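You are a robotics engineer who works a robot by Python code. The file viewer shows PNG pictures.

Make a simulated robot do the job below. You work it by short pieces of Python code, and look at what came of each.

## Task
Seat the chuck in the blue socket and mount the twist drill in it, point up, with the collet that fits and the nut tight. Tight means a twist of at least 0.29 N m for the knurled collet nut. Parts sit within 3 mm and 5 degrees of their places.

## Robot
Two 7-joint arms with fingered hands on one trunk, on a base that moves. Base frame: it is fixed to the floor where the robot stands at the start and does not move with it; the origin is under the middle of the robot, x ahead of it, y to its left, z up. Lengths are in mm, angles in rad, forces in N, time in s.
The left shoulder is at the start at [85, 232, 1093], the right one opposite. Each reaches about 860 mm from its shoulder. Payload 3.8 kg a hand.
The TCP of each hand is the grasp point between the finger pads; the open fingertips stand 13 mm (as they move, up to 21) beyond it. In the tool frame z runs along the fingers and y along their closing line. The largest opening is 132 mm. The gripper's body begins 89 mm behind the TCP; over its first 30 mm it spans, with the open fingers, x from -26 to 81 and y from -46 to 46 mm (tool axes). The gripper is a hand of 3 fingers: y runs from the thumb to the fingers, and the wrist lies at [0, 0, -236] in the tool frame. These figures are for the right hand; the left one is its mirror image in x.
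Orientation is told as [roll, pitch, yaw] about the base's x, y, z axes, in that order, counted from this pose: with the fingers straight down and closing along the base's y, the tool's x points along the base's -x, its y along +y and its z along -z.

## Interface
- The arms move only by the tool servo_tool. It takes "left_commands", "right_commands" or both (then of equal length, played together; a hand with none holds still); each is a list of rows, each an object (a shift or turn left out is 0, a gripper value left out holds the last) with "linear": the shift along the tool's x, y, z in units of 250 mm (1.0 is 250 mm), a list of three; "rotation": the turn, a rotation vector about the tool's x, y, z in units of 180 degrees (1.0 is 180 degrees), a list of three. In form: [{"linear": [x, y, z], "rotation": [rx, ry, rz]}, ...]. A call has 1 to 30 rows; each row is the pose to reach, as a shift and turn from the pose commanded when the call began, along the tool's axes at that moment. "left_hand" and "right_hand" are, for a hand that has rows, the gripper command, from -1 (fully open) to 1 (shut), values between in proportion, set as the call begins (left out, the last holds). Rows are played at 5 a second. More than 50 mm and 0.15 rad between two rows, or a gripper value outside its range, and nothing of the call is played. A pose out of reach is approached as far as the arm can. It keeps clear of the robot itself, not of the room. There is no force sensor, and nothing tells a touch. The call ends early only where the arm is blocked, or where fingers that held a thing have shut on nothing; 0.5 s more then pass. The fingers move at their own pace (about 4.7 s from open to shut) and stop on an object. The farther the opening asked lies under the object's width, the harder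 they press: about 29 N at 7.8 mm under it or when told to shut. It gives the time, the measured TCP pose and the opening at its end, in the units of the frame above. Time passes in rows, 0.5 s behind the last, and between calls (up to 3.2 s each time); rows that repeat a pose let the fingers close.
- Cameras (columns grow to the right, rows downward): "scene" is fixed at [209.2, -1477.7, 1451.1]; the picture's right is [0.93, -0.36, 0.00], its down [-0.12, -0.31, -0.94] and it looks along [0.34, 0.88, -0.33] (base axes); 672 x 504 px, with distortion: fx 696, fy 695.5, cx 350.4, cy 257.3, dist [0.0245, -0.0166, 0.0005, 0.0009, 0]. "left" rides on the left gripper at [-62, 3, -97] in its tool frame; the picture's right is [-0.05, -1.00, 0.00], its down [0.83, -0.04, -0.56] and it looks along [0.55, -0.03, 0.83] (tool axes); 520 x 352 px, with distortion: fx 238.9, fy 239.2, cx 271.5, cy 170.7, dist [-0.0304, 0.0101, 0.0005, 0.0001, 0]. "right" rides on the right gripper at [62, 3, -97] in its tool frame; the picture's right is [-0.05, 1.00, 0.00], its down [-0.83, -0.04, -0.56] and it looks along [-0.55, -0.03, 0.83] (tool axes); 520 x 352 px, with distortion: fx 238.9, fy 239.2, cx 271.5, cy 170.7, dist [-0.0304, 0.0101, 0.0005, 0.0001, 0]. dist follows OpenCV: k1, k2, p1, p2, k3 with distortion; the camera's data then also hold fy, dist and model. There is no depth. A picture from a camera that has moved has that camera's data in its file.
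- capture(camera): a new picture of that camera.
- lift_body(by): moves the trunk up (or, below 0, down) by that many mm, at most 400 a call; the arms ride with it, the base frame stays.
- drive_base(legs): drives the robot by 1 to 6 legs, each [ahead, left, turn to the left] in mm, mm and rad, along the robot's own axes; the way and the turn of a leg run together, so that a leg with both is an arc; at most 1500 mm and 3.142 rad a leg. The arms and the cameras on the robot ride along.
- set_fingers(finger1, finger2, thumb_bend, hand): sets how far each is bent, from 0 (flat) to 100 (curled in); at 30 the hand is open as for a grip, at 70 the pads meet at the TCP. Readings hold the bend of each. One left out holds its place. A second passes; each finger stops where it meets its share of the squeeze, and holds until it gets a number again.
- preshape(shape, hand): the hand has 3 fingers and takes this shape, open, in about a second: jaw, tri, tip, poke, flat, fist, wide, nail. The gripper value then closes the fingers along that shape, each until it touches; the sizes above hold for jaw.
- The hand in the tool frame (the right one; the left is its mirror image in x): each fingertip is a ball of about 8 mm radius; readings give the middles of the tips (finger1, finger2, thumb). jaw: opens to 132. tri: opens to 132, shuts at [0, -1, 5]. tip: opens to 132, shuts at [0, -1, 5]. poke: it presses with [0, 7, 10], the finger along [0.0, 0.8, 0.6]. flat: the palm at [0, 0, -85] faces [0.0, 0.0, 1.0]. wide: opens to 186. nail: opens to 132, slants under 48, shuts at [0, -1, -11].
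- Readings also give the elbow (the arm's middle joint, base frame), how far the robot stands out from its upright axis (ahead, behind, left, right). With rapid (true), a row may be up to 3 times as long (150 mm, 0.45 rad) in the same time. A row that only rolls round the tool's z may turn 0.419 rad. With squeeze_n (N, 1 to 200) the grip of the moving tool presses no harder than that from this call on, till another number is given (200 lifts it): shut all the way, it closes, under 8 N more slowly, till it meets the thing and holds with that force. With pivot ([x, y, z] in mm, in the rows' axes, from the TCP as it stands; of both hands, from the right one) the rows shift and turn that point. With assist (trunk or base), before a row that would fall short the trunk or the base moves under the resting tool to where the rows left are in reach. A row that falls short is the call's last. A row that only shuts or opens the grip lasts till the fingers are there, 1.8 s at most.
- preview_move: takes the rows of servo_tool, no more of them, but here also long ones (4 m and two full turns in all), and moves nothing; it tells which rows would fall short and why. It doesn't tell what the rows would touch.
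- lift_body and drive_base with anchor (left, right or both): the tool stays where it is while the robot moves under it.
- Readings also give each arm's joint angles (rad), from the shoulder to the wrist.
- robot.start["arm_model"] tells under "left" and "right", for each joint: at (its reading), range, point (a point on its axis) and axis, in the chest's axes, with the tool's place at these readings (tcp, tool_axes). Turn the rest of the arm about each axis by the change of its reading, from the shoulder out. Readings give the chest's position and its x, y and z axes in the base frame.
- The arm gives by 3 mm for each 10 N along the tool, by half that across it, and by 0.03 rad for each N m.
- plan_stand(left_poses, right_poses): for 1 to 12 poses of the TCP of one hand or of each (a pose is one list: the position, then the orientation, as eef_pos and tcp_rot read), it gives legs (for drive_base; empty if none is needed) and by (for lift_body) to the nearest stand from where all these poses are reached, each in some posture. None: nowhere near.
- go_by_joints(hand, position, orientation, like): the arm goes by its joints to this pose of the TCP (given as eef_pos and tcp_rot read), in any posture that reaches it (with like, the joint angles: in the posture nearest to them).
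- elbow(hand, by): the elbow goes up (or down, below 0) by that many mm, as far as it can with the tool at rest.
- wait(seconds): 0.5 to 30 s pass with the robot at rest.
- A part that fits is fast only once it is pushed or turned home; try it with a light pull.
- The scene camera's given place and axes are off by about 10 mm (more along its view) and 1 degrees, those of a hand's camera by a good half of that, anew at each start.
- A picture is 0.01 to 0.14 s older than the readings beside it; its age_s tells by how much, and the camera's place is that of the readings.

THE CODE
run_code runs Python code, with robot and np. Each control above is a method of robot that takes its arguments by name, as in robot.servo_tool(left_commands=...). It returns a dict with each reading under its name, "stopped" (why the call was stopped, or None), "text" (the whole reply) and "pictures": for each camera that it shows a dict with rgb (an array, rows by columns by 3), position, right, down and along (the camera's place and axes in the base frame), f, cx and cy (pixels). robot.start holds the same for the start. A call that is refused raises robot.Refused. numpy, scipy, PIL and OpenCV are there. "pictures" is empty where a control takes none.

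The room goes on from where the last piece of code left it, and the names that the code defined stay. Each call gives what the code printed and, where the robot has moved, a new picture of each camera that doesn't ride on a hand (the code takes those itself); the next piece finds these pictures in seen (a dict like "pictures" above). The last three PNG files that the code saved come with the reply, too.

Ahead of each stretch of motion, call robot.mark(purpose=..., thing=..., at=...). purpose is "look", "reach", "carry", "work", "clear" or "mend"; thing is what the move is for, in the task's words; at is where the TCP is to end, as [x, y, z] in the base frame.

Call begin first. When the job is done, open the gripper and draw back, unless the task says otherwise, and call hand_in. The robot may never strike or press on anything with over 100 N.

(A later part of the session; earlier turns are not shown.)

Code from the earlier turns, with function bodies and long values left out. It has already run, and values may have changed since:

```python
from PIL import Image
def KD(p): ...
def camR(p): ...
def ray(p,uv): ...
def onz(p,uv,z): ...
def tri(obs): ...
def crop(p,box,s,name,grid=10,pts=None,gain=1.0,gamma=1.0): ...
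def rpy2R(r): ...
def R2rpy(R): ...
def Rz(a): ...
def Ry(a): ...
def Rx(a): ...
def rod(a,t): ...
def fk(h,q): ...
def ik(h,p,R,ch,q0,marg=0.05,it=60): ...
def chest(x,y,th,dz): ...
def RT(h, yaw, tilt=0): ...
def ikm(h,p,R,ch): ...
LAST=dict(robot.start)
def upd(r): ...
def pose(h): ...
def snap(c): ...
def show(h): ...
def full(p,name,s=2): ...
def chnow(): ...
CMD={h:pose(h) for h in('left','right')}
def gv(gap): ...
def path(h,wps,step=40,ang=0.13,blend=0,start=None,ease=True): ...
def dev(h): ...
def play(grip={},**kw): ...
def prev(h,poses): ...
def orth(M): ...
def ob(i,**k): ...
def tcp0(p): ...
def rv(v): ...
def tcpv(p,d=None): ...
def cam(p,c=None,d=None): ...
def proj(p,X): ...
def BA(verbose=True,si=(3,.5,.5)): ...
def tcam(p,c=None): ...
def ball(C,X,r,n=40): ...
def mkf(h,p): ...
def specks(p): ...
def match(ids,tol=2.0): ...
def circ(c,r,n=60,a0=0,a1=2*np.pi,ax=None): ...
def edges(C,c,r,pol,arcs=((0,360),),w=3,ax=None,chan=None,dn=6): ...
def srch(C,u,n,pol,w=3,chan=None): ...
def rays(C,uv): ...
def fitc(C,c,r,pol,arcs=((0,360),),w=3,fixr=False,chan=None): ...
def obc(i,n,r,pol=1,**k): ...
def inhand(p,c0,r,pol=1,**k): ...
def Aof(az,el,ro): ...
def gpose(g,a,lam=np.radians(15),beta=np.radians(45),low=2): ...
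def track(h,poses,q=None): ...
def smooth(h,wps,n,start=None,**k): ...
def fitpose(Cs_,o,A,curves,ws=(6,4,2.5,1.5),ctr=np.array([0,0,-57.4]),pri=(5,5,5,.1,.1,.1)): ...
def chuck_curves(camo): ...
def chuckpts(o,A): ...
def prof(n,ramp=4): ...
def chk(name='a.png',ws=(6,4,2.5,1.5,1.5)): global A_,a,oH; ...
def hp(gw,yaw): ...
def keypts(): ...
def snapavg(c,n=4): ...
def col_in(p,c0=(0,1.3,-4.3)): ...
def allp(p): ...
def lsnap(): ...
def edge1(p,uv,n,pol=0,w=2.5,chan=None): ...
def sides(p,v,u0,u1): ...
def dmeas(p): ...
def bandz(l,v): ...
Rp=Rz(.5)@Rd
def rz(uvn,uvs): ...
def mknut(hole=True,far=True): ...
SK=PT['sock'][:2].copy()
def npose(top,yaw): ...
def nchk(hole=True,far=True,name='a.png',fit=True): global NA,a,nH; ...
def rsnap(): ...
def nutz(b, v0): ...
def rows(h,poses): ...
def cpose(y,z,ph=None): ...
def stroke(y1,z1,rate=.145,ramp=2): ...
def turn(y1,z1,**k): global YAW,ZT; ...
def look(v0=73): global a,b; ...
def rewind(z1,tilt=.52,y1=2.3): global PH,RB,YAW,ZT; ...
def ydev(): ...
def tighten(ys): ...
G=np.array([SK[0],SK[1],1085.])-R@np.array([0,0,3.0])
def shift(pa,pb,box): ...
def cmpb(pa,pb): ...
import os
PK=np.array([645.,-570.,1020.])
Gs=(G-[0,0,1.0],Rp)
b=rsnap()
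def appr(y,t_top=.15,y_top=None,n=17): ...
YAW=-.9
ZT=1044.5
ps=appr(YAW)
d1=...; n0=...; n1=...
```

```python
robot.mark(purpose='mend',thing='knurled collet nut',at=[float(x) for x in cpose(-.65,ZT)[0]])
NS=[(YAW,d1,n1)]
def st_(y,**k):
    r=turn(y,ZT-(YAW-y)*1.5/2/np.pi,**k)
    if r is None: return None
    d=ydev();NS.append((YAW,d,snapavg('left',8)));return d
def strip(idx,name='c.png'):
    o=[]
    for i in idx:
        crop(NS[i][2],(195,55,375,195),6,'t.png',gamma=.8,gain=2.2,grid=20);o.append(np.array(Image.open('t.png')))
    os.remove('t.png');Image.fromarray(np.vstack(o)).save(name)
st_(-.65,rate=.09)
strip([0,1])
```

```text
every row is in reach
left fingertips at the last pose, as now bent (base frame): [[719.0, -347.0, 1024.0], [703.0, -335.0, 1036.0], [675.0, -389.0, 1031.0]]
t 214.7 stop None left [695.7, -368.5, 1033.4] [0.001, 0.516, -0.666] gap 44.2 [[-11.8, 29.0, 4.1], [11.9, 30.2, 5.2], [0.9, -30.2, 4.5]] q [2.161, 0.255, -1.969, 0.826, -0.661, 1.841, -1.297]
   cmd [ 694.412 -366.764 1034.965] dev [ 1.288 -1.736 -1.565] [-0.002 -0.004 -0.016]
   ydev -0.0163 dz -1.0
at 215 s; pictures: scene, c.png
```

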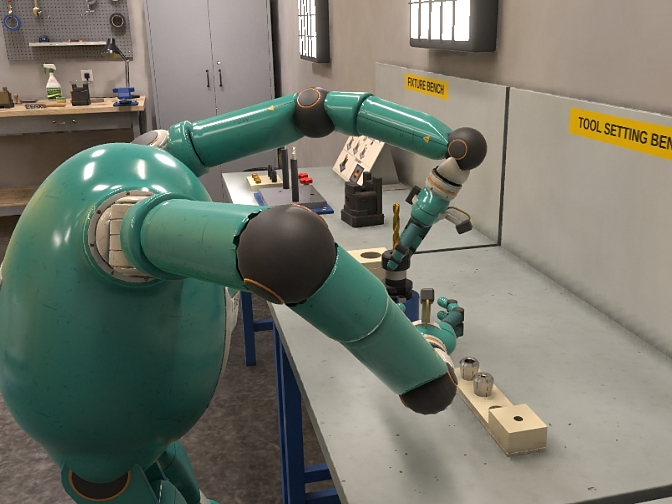

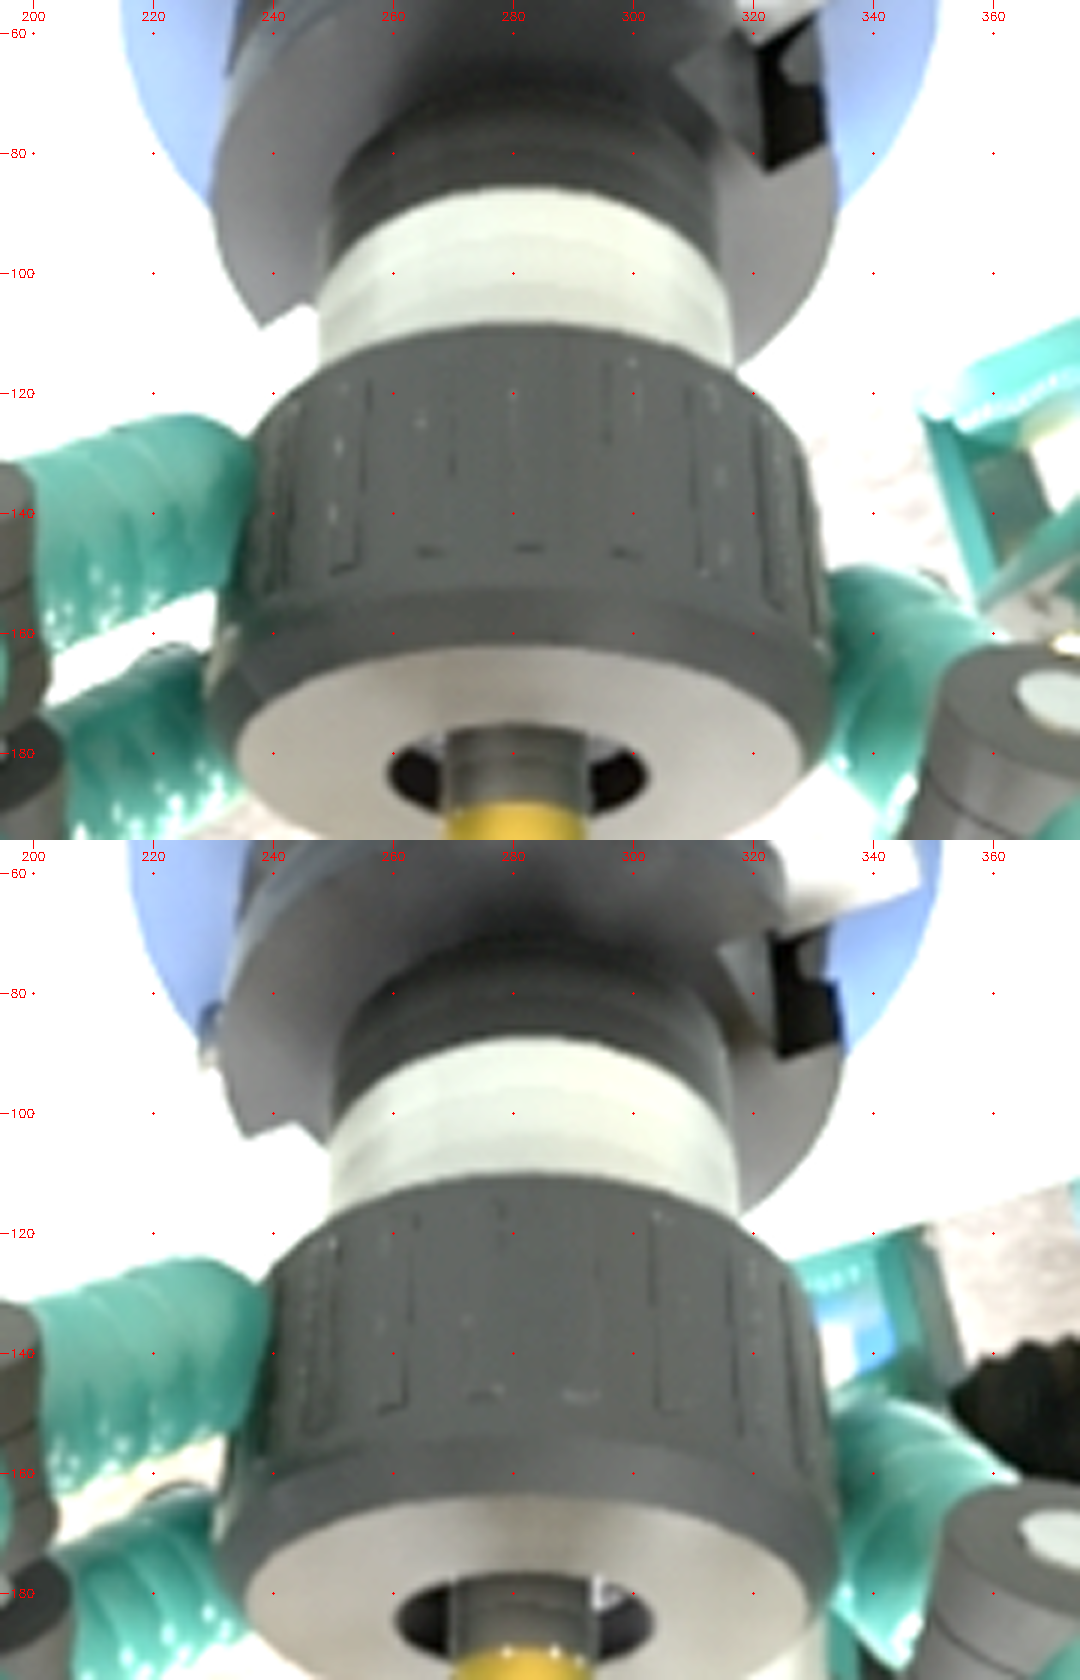

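```python
robot.mark(purpose='mend',thing='knurled collet nut',at=[float(x) for x in cpose(.1,ZT)[0]])
st_(.1,rate=.13)
strip([1,2]);b=rsnap();print(nutz(b,77));crop(b,(190,0,290,130),8,'b.png',gamma=.7)
```

```text
every row is in reach
left fingertips at the last pose, as now bent (base frame): [[700.0, -336.0, 1025.0], [679.0, -338.0, 1036.0], [696.0, -396.0, 1031.0]]
t 216.5 stop None left [695.9, -364.8, 1034.3] [0.003, 0.515, 0.109] gap 44.1 [[-11.3, 30.4, 4.9], [11.9, 30.2, 5.2], [0.9, -30.2, 4.5]] q [2.173, 0.49, -2.014, 1.052, -0.408, 1.574, -0.646]
   cmd [ 695.35  -365.326 1035.144] dev [ 0.55   0.526 -0.844] [ 0.003 -0.005  0.008]
   ydev 0.0073 dz -0.2
(np.float64(78.9), np.float64(1016.3))
at 216 s; pictures: scene, c.png, b.png
```

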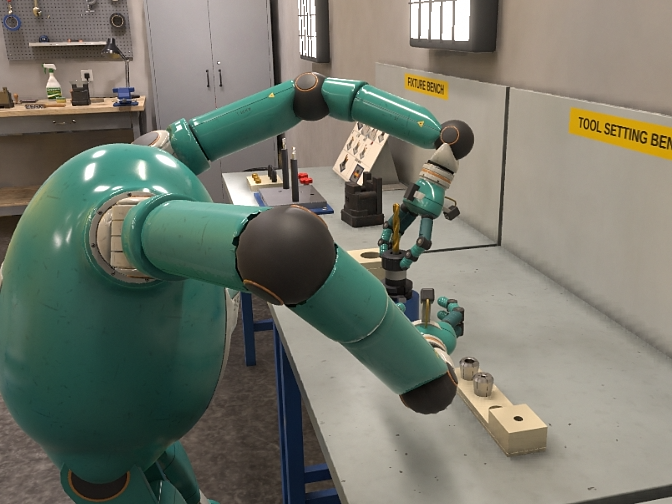

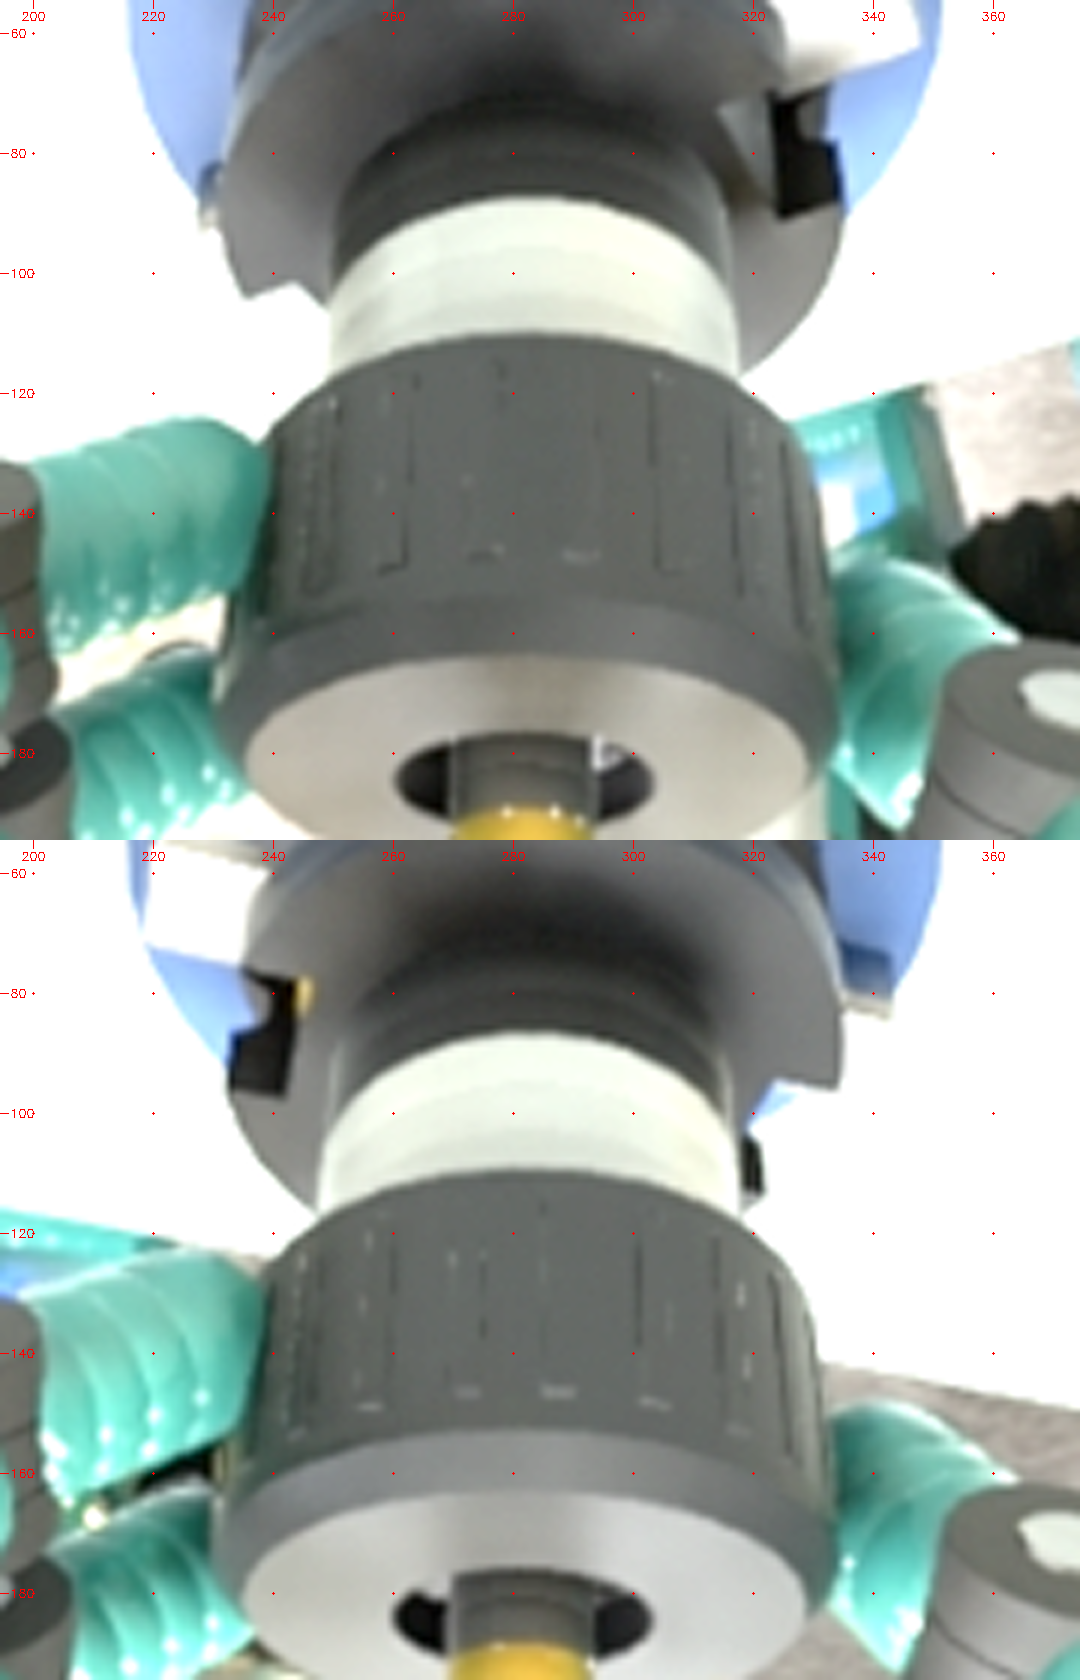

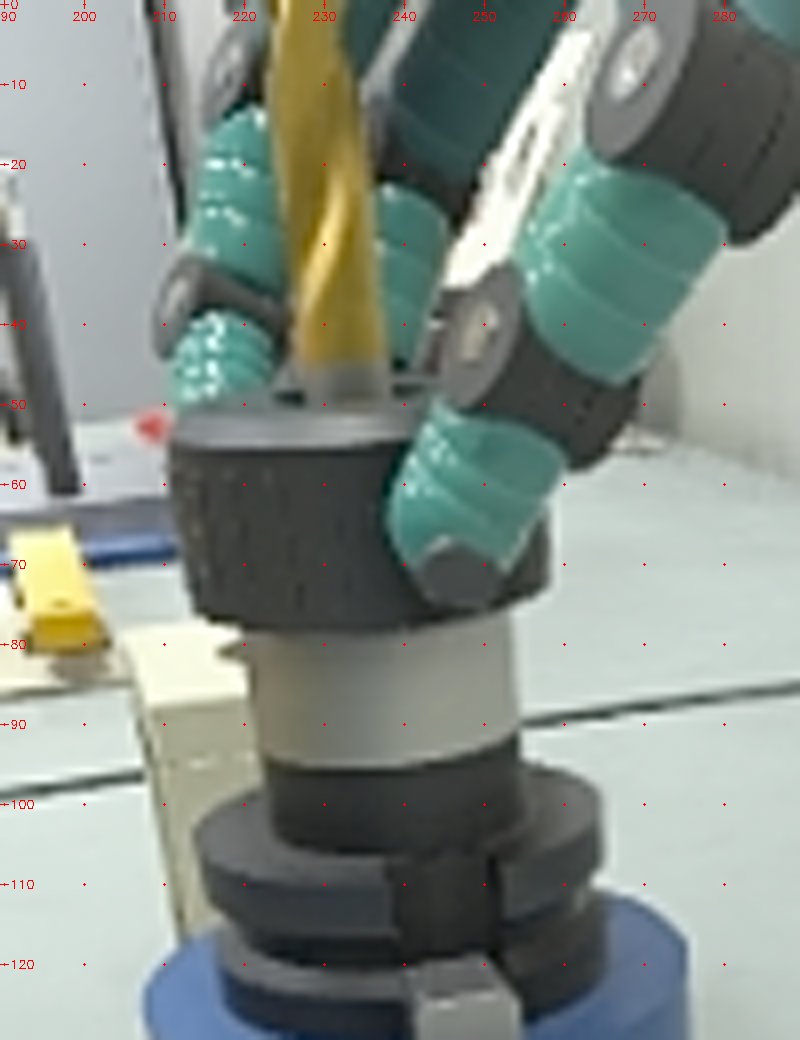

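```python
robot.mark(purpose='work',thing='knurled collet nut',at=[float(x) for x in cpose(-1.08,ZT-.3)[0]])
st_(-1.08,rate=.13,ramp=3)
strip([2,3]);b=rsnap();print(nutz(b,77));crop(b,(190,0,290,130),8,'b.png',gamma=.7)
```

```text
every row is in reach
left fingertips at the last pose, as now bent (base frame): [[723.0, -361.0, 1024.0], [714.0, -342.0, 1036.0], [666.0, -380.0, 1031.0]]
t 219.1 stop None left [693.5, -371.0, 1033.2] [-0.001, 0.518, -1.053] gap 44.1 [[-11.3, 30.4, 4.9], [12.5, 31.5, 6.1], [0.2, -28.3, 3.7]] q [2.206, 0.218, -1.941, 0.904, -0.806, 1.834, -1.576]
   cmd [ 693.492 -367.155 1034.862] dev [ 0.008 -3.845 -1.662] [-0.002 -0.     0.027]
   ydev 0.0276 dz -0.7
(np.float64(78.63), np.float64(1016.58))
at 219 s; pictures: scene, c.png, b.png
```

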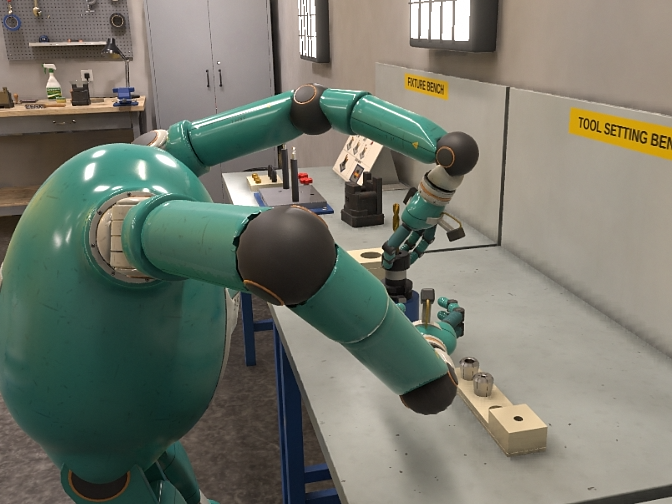

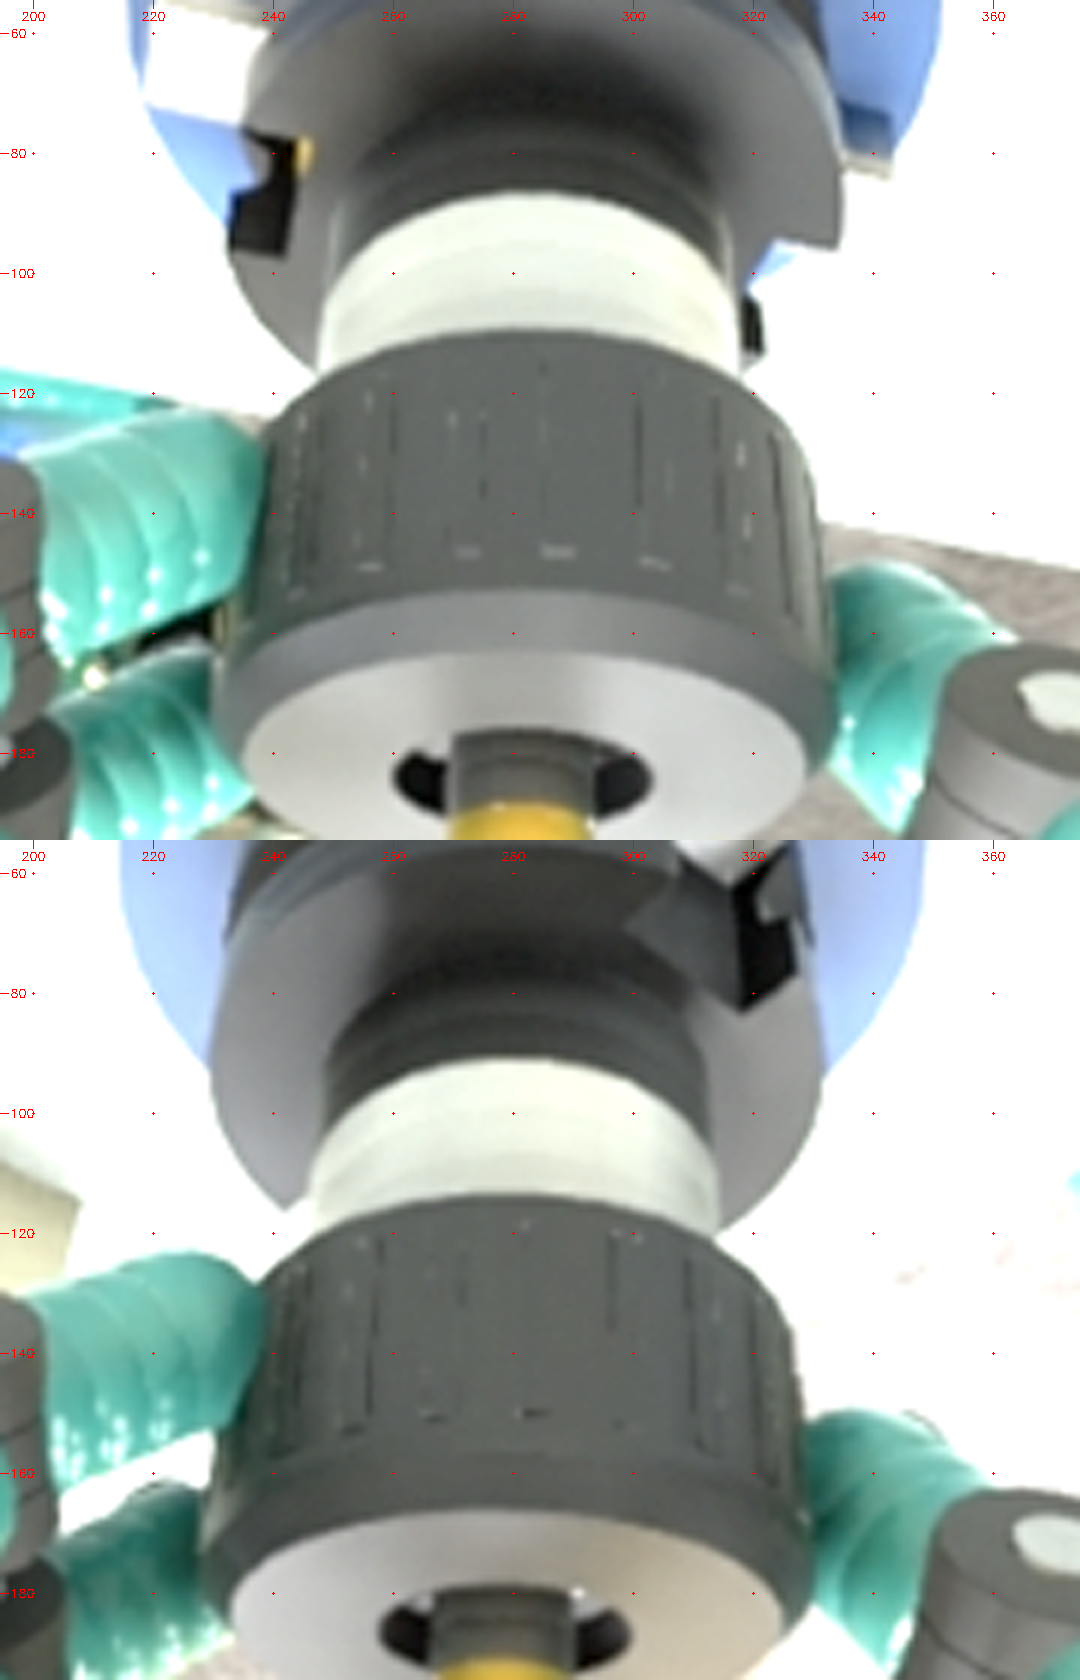

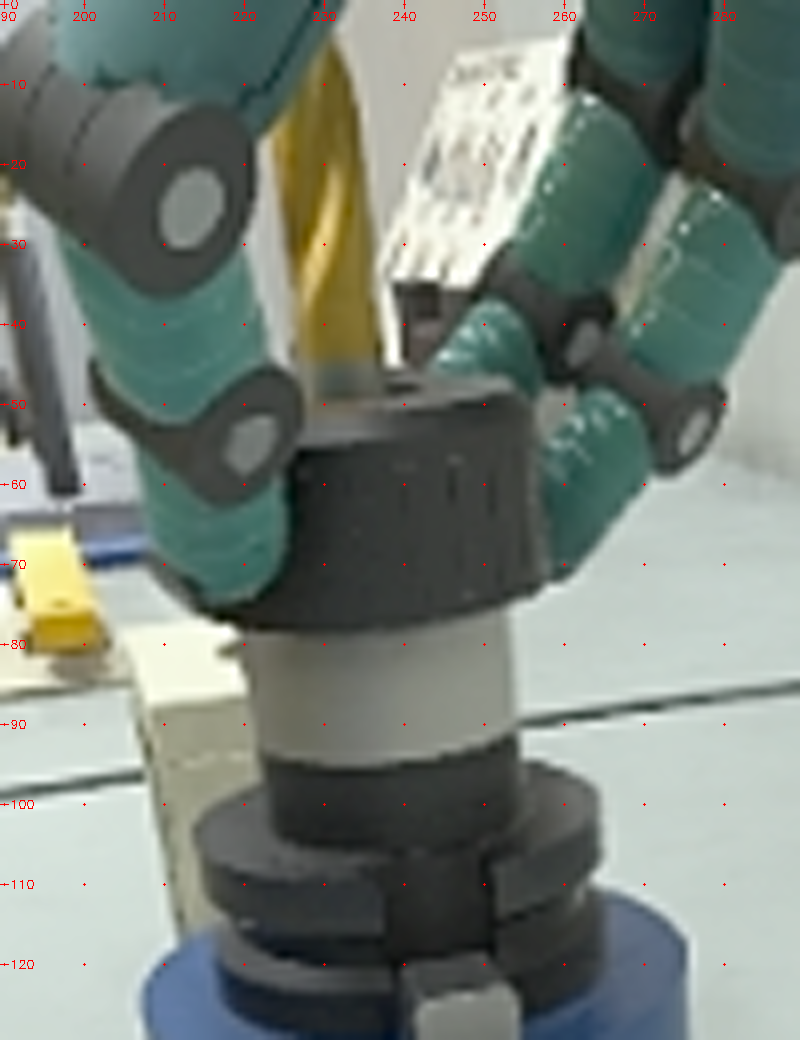

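```python
robot.mark(purpose='work',thing='knurled collet nut',at=[float(x) for x in cpose(-1.22,ZT)[0]])
st_(-1.22,rate=.05,squeeze_n=29)
strip([3,4]);b=rsnap();print(nutz(b,77));crop(b,(190,0,290,130),8,'b.png',gamma=.7)
```

```text
every row is in reach
left fingertips at the last pose, as now bent (base frame): [[724.0, -365.0, 1024.0], [717.0, -345.0, 1035.0], [665.0, -377.0, 1031.0]]
t 220.3 stop None left [693.4, -370.8, 1033.5] [0.0, 0.512, -1.191] gap 43.9 [[-11.3, 30.4, 4.9], [12.5, 31.5, 6.1], [0.4, -26.7, 3.1]] q [2.225, 0.227, -1.925, 0.97, -0.86, 1.805, -1.662]
   cmd [ 693.167 -367.193 1034.829] dev [ 0.233 -3.607 -1.329] [-0.007 -0.003  0.029]
   ydev 0.0283 dz -0.5
(np.float64(78.6), np.float64(1016.61))
at 220 s; pictures: scene, c.png, b.png
```

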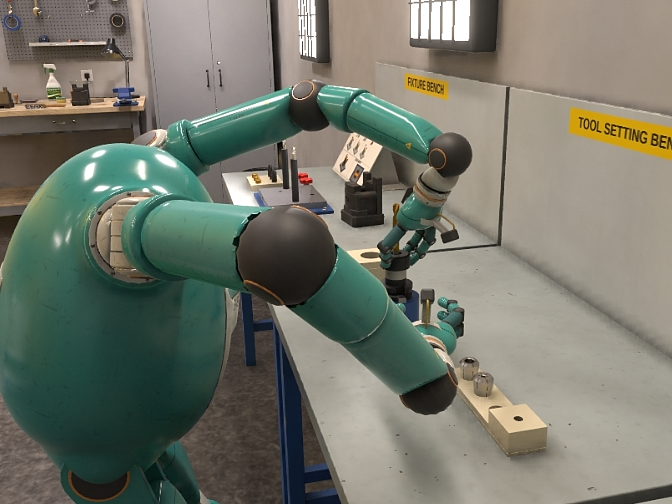

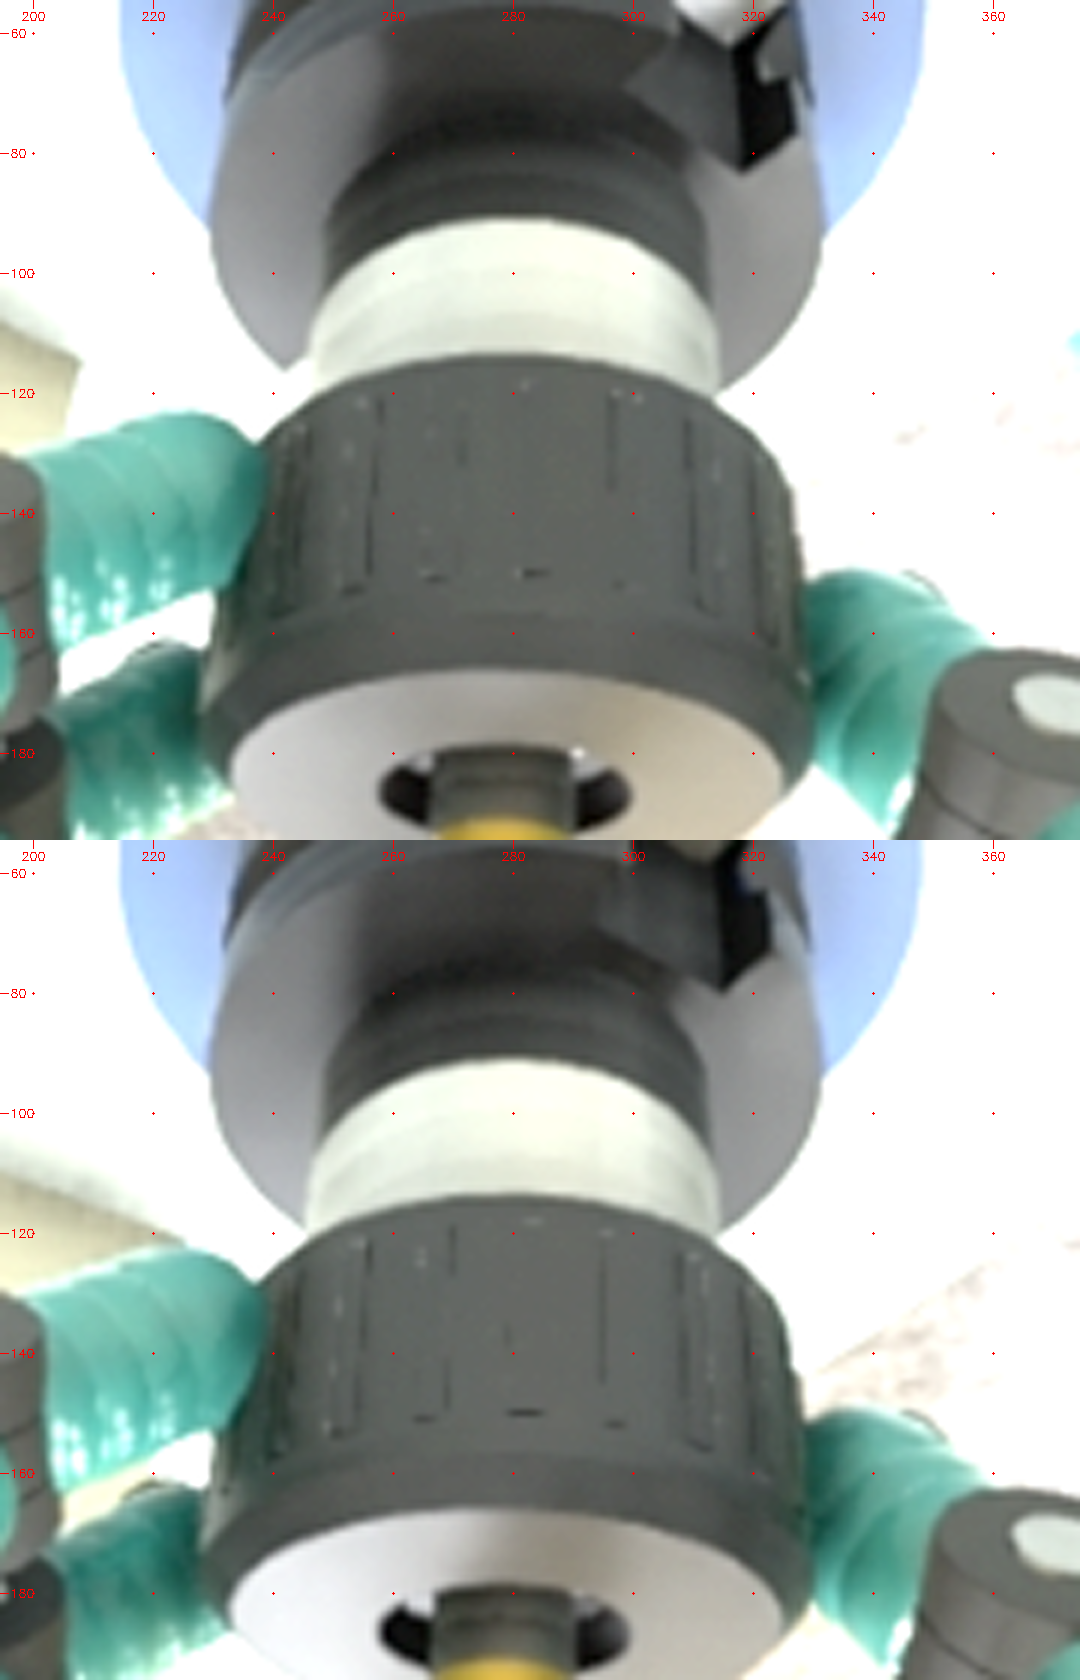

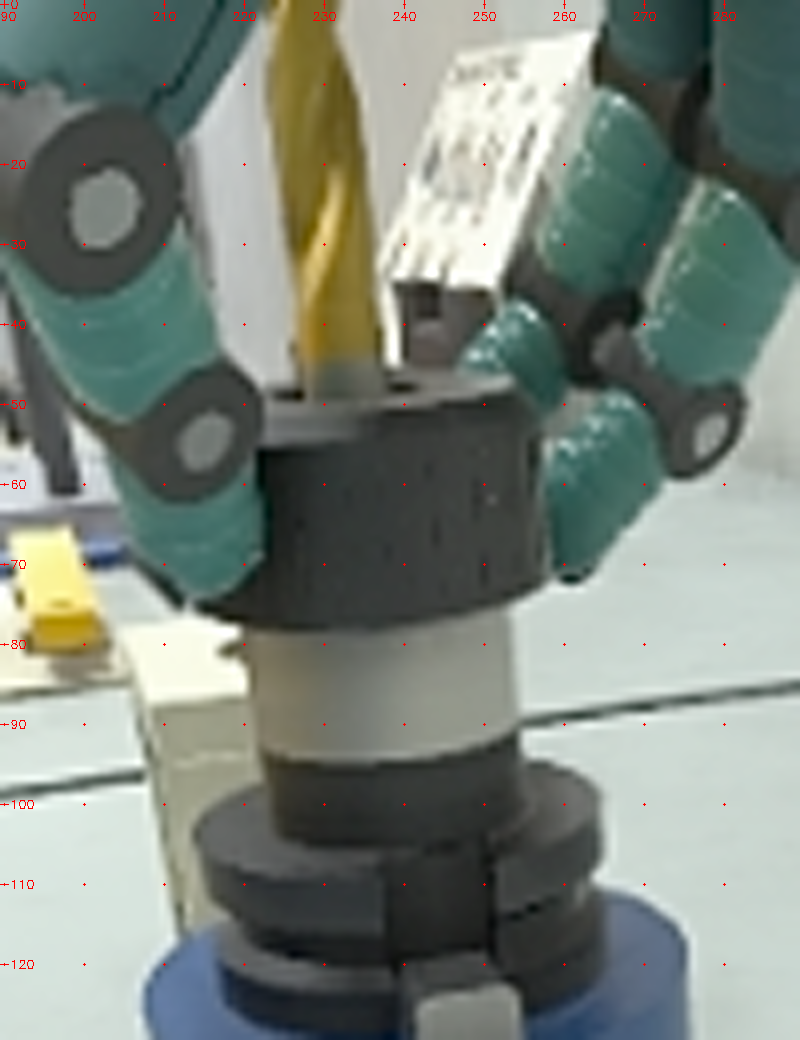

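```python
YAW=-1.195
D0=cpose(YAW,1078,np.array([0,.7,4.0]))
robot.mark(purpose='reach',thing='twist drill',at=[float(x) for x in D0[0]])
c0_=cpose(YAW,ZT)
ps=[cpose(-1.21,ZT),c0_]+smooth('left',[D0],5,start=c0_,ramp=2)
if prev('left',ps).startswith('every'):
    r=play(left=ps,grip={'left':gv(60)})
m0=snapavg('left',8);crop(m0,(170,20,400,260),5,'a.png',gamma=.7,gain=1.3,grid=20)
b0=rsnap();print(nutz(b0,77));crop(b0,(190,0,290,130),8,'b.png',gamma=.7)
```

```text
every row is in reach
left fingertips at the last pose, as now bent (base frame): [[724.0, -364.0, 1070.0], [717.0, -344.0, 1081.0], [666.0, -377.0, 1078.0]]
t 222.0 stop None left [692.3, -367.5, 1081.5] [-0.008, 0.516, -1.199] gap 60.4 [[-11.8, 38.3, 4.0], [11.6, 39.1, 5.2], [0.5, -38.6, 4.0]] q [2.293, 0.243, -1.925, 0.923, -0.82, 1.888, -1.71]
   cmd [ 693.134 -366.959 1081.471] dev [-0.834 -0.541  0.029] [-0.006  0.005 -0.   ]
(np.float64(78.43), np.float64(1016.78))
at 222 s; pictures: scene, a.png, b.png
```

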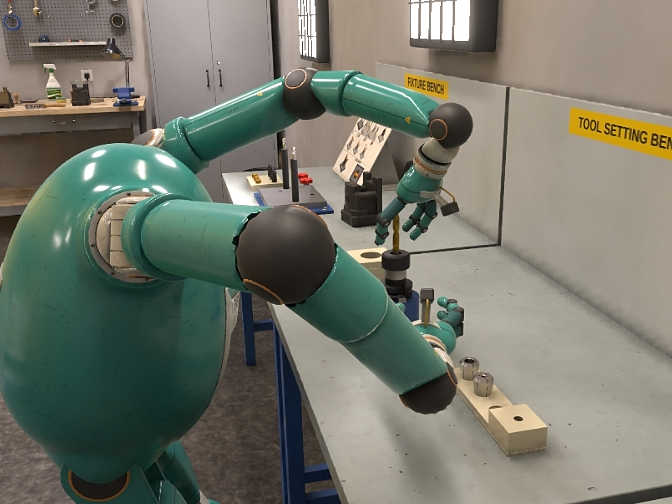

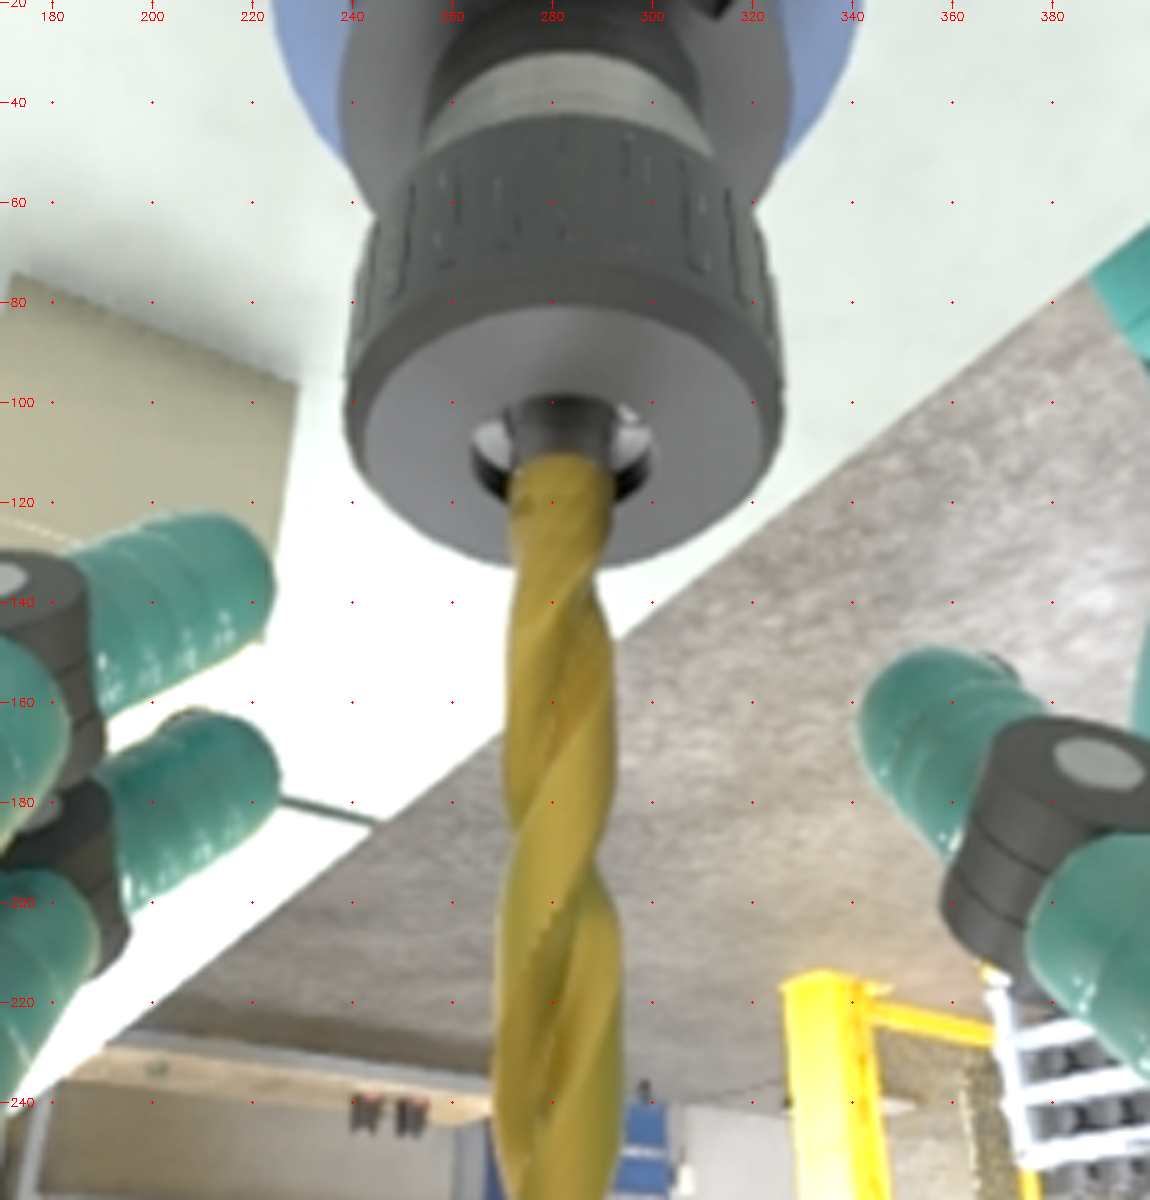

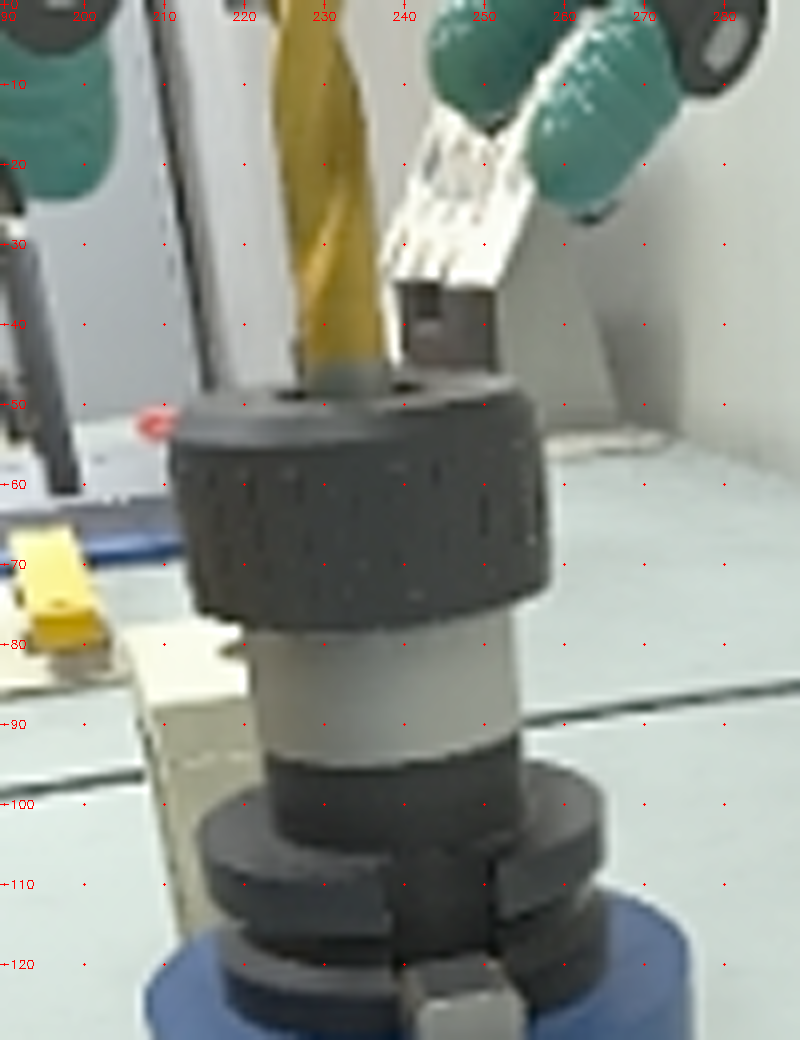

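```python
robot.mark(purpose='work',thing='twist drill',at=[float(x) for x in D0[0]+[0,0,1.5]])
r=play(left=[D0],grip={'left':1.0},squeeze_n=4)
for _ in range(2):
    if LAST['left_finger_gap']>11: r=play(left=[D0]*3)
m1=snapavg('left',8);b1=rsnap()
r=play(left=[(D0[0]+[0,0,z],D0[1]) for z in (.5,1,1.5)])
m2=snapavg('left',8);b2=rsnap()
for nm_,(x_,y_) in (('0-1',(m0,m1)),('1-2',(m1,m2))):
    print(nm_,'band',shift(x_,y_,(274,105,290,116)),'nut',shift(x_,y_,(255,76,310,95)),'chuck',shift(x_,y_,(258,22,305,40)),'sock',shift(x_,y_,(218,15,234,50)))
for nm_,(x_,y_) in (('0-1',(b0,b1)),('1-2',(b1,b2))):
    print(nm_,'R band',shift(x_,y_,(226,38,239,48)),'nut',shift(x_,y_,(222,72,256,98)))
crop(m1,(230,20,340,220),5,'a.png',gamma=.7,gain=1.3,grid=10);crop(m2,(230,20,340,220),5,'b.png',gamma=.7,gain=1.3,grid=10)
Image.fromarray(np.hstack([np.array(Image.open(n)) for n in('a.png','b.png')])).save('c.png');os.remove('a.png')
crop(b2,(190,0,290,130),8,'b.png',gamma=.7)
```

```text
t 224.9 stop None left [692.3, -367.5, 1081.2] [-0.005, 0.517, -1.198] gap 4.5 [[-12.4, 9.7, 5.2], [11.9, 9.8, 5.0], [0.0, -12.7, 3.8]] q [2.292, 0.241, -1.925, 0.923, -0.82, 1.888, -1.709]
   cmd [ 693.134 -366.959 1081.471] dev [-0.834 -0.541 -0.271] [-0.004  0.003 -0.001]
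t 225.8 stop None left [693.8, -368.0, 1081.6] [-0.005, 0.517, -1.198] gap 4.7 [[-12.4, 9.7, 5.2], [11.9, 9.8, 5.0], [0.0, -12.7, 3.8]] q [2.293, 0.243, -1.925, 0.922, -0.82, 1.89, -1.71]
   cmd [ 693.134 -366.959 1082.971] dev [ 0.666 -1.041 -1.371] [-0.004  0.003 -0.001]
0-1 band [1.17 0.22 0.96] nut [-2.53  0.57  0.7 ] chuck [-0.23  0.33  1.  ] sock [-0.2  0.3  1. ]
1-2 band [-0.77 -0.3   0.95] nut [ 0.21 -1.46  0.99] chuck [ 0.47 -1.06  1.  ] sock [ 0.49 -0.58  1.  ]
0-1 R band [0.2  0.37 0.95] nut [0.06 0.24 0.99]
1-2 R band [-0.04 -0.17  0.96] nut [-0.06 -0.1   1.  ]
at 226 s; pictures: scene, c.png, b.png
```

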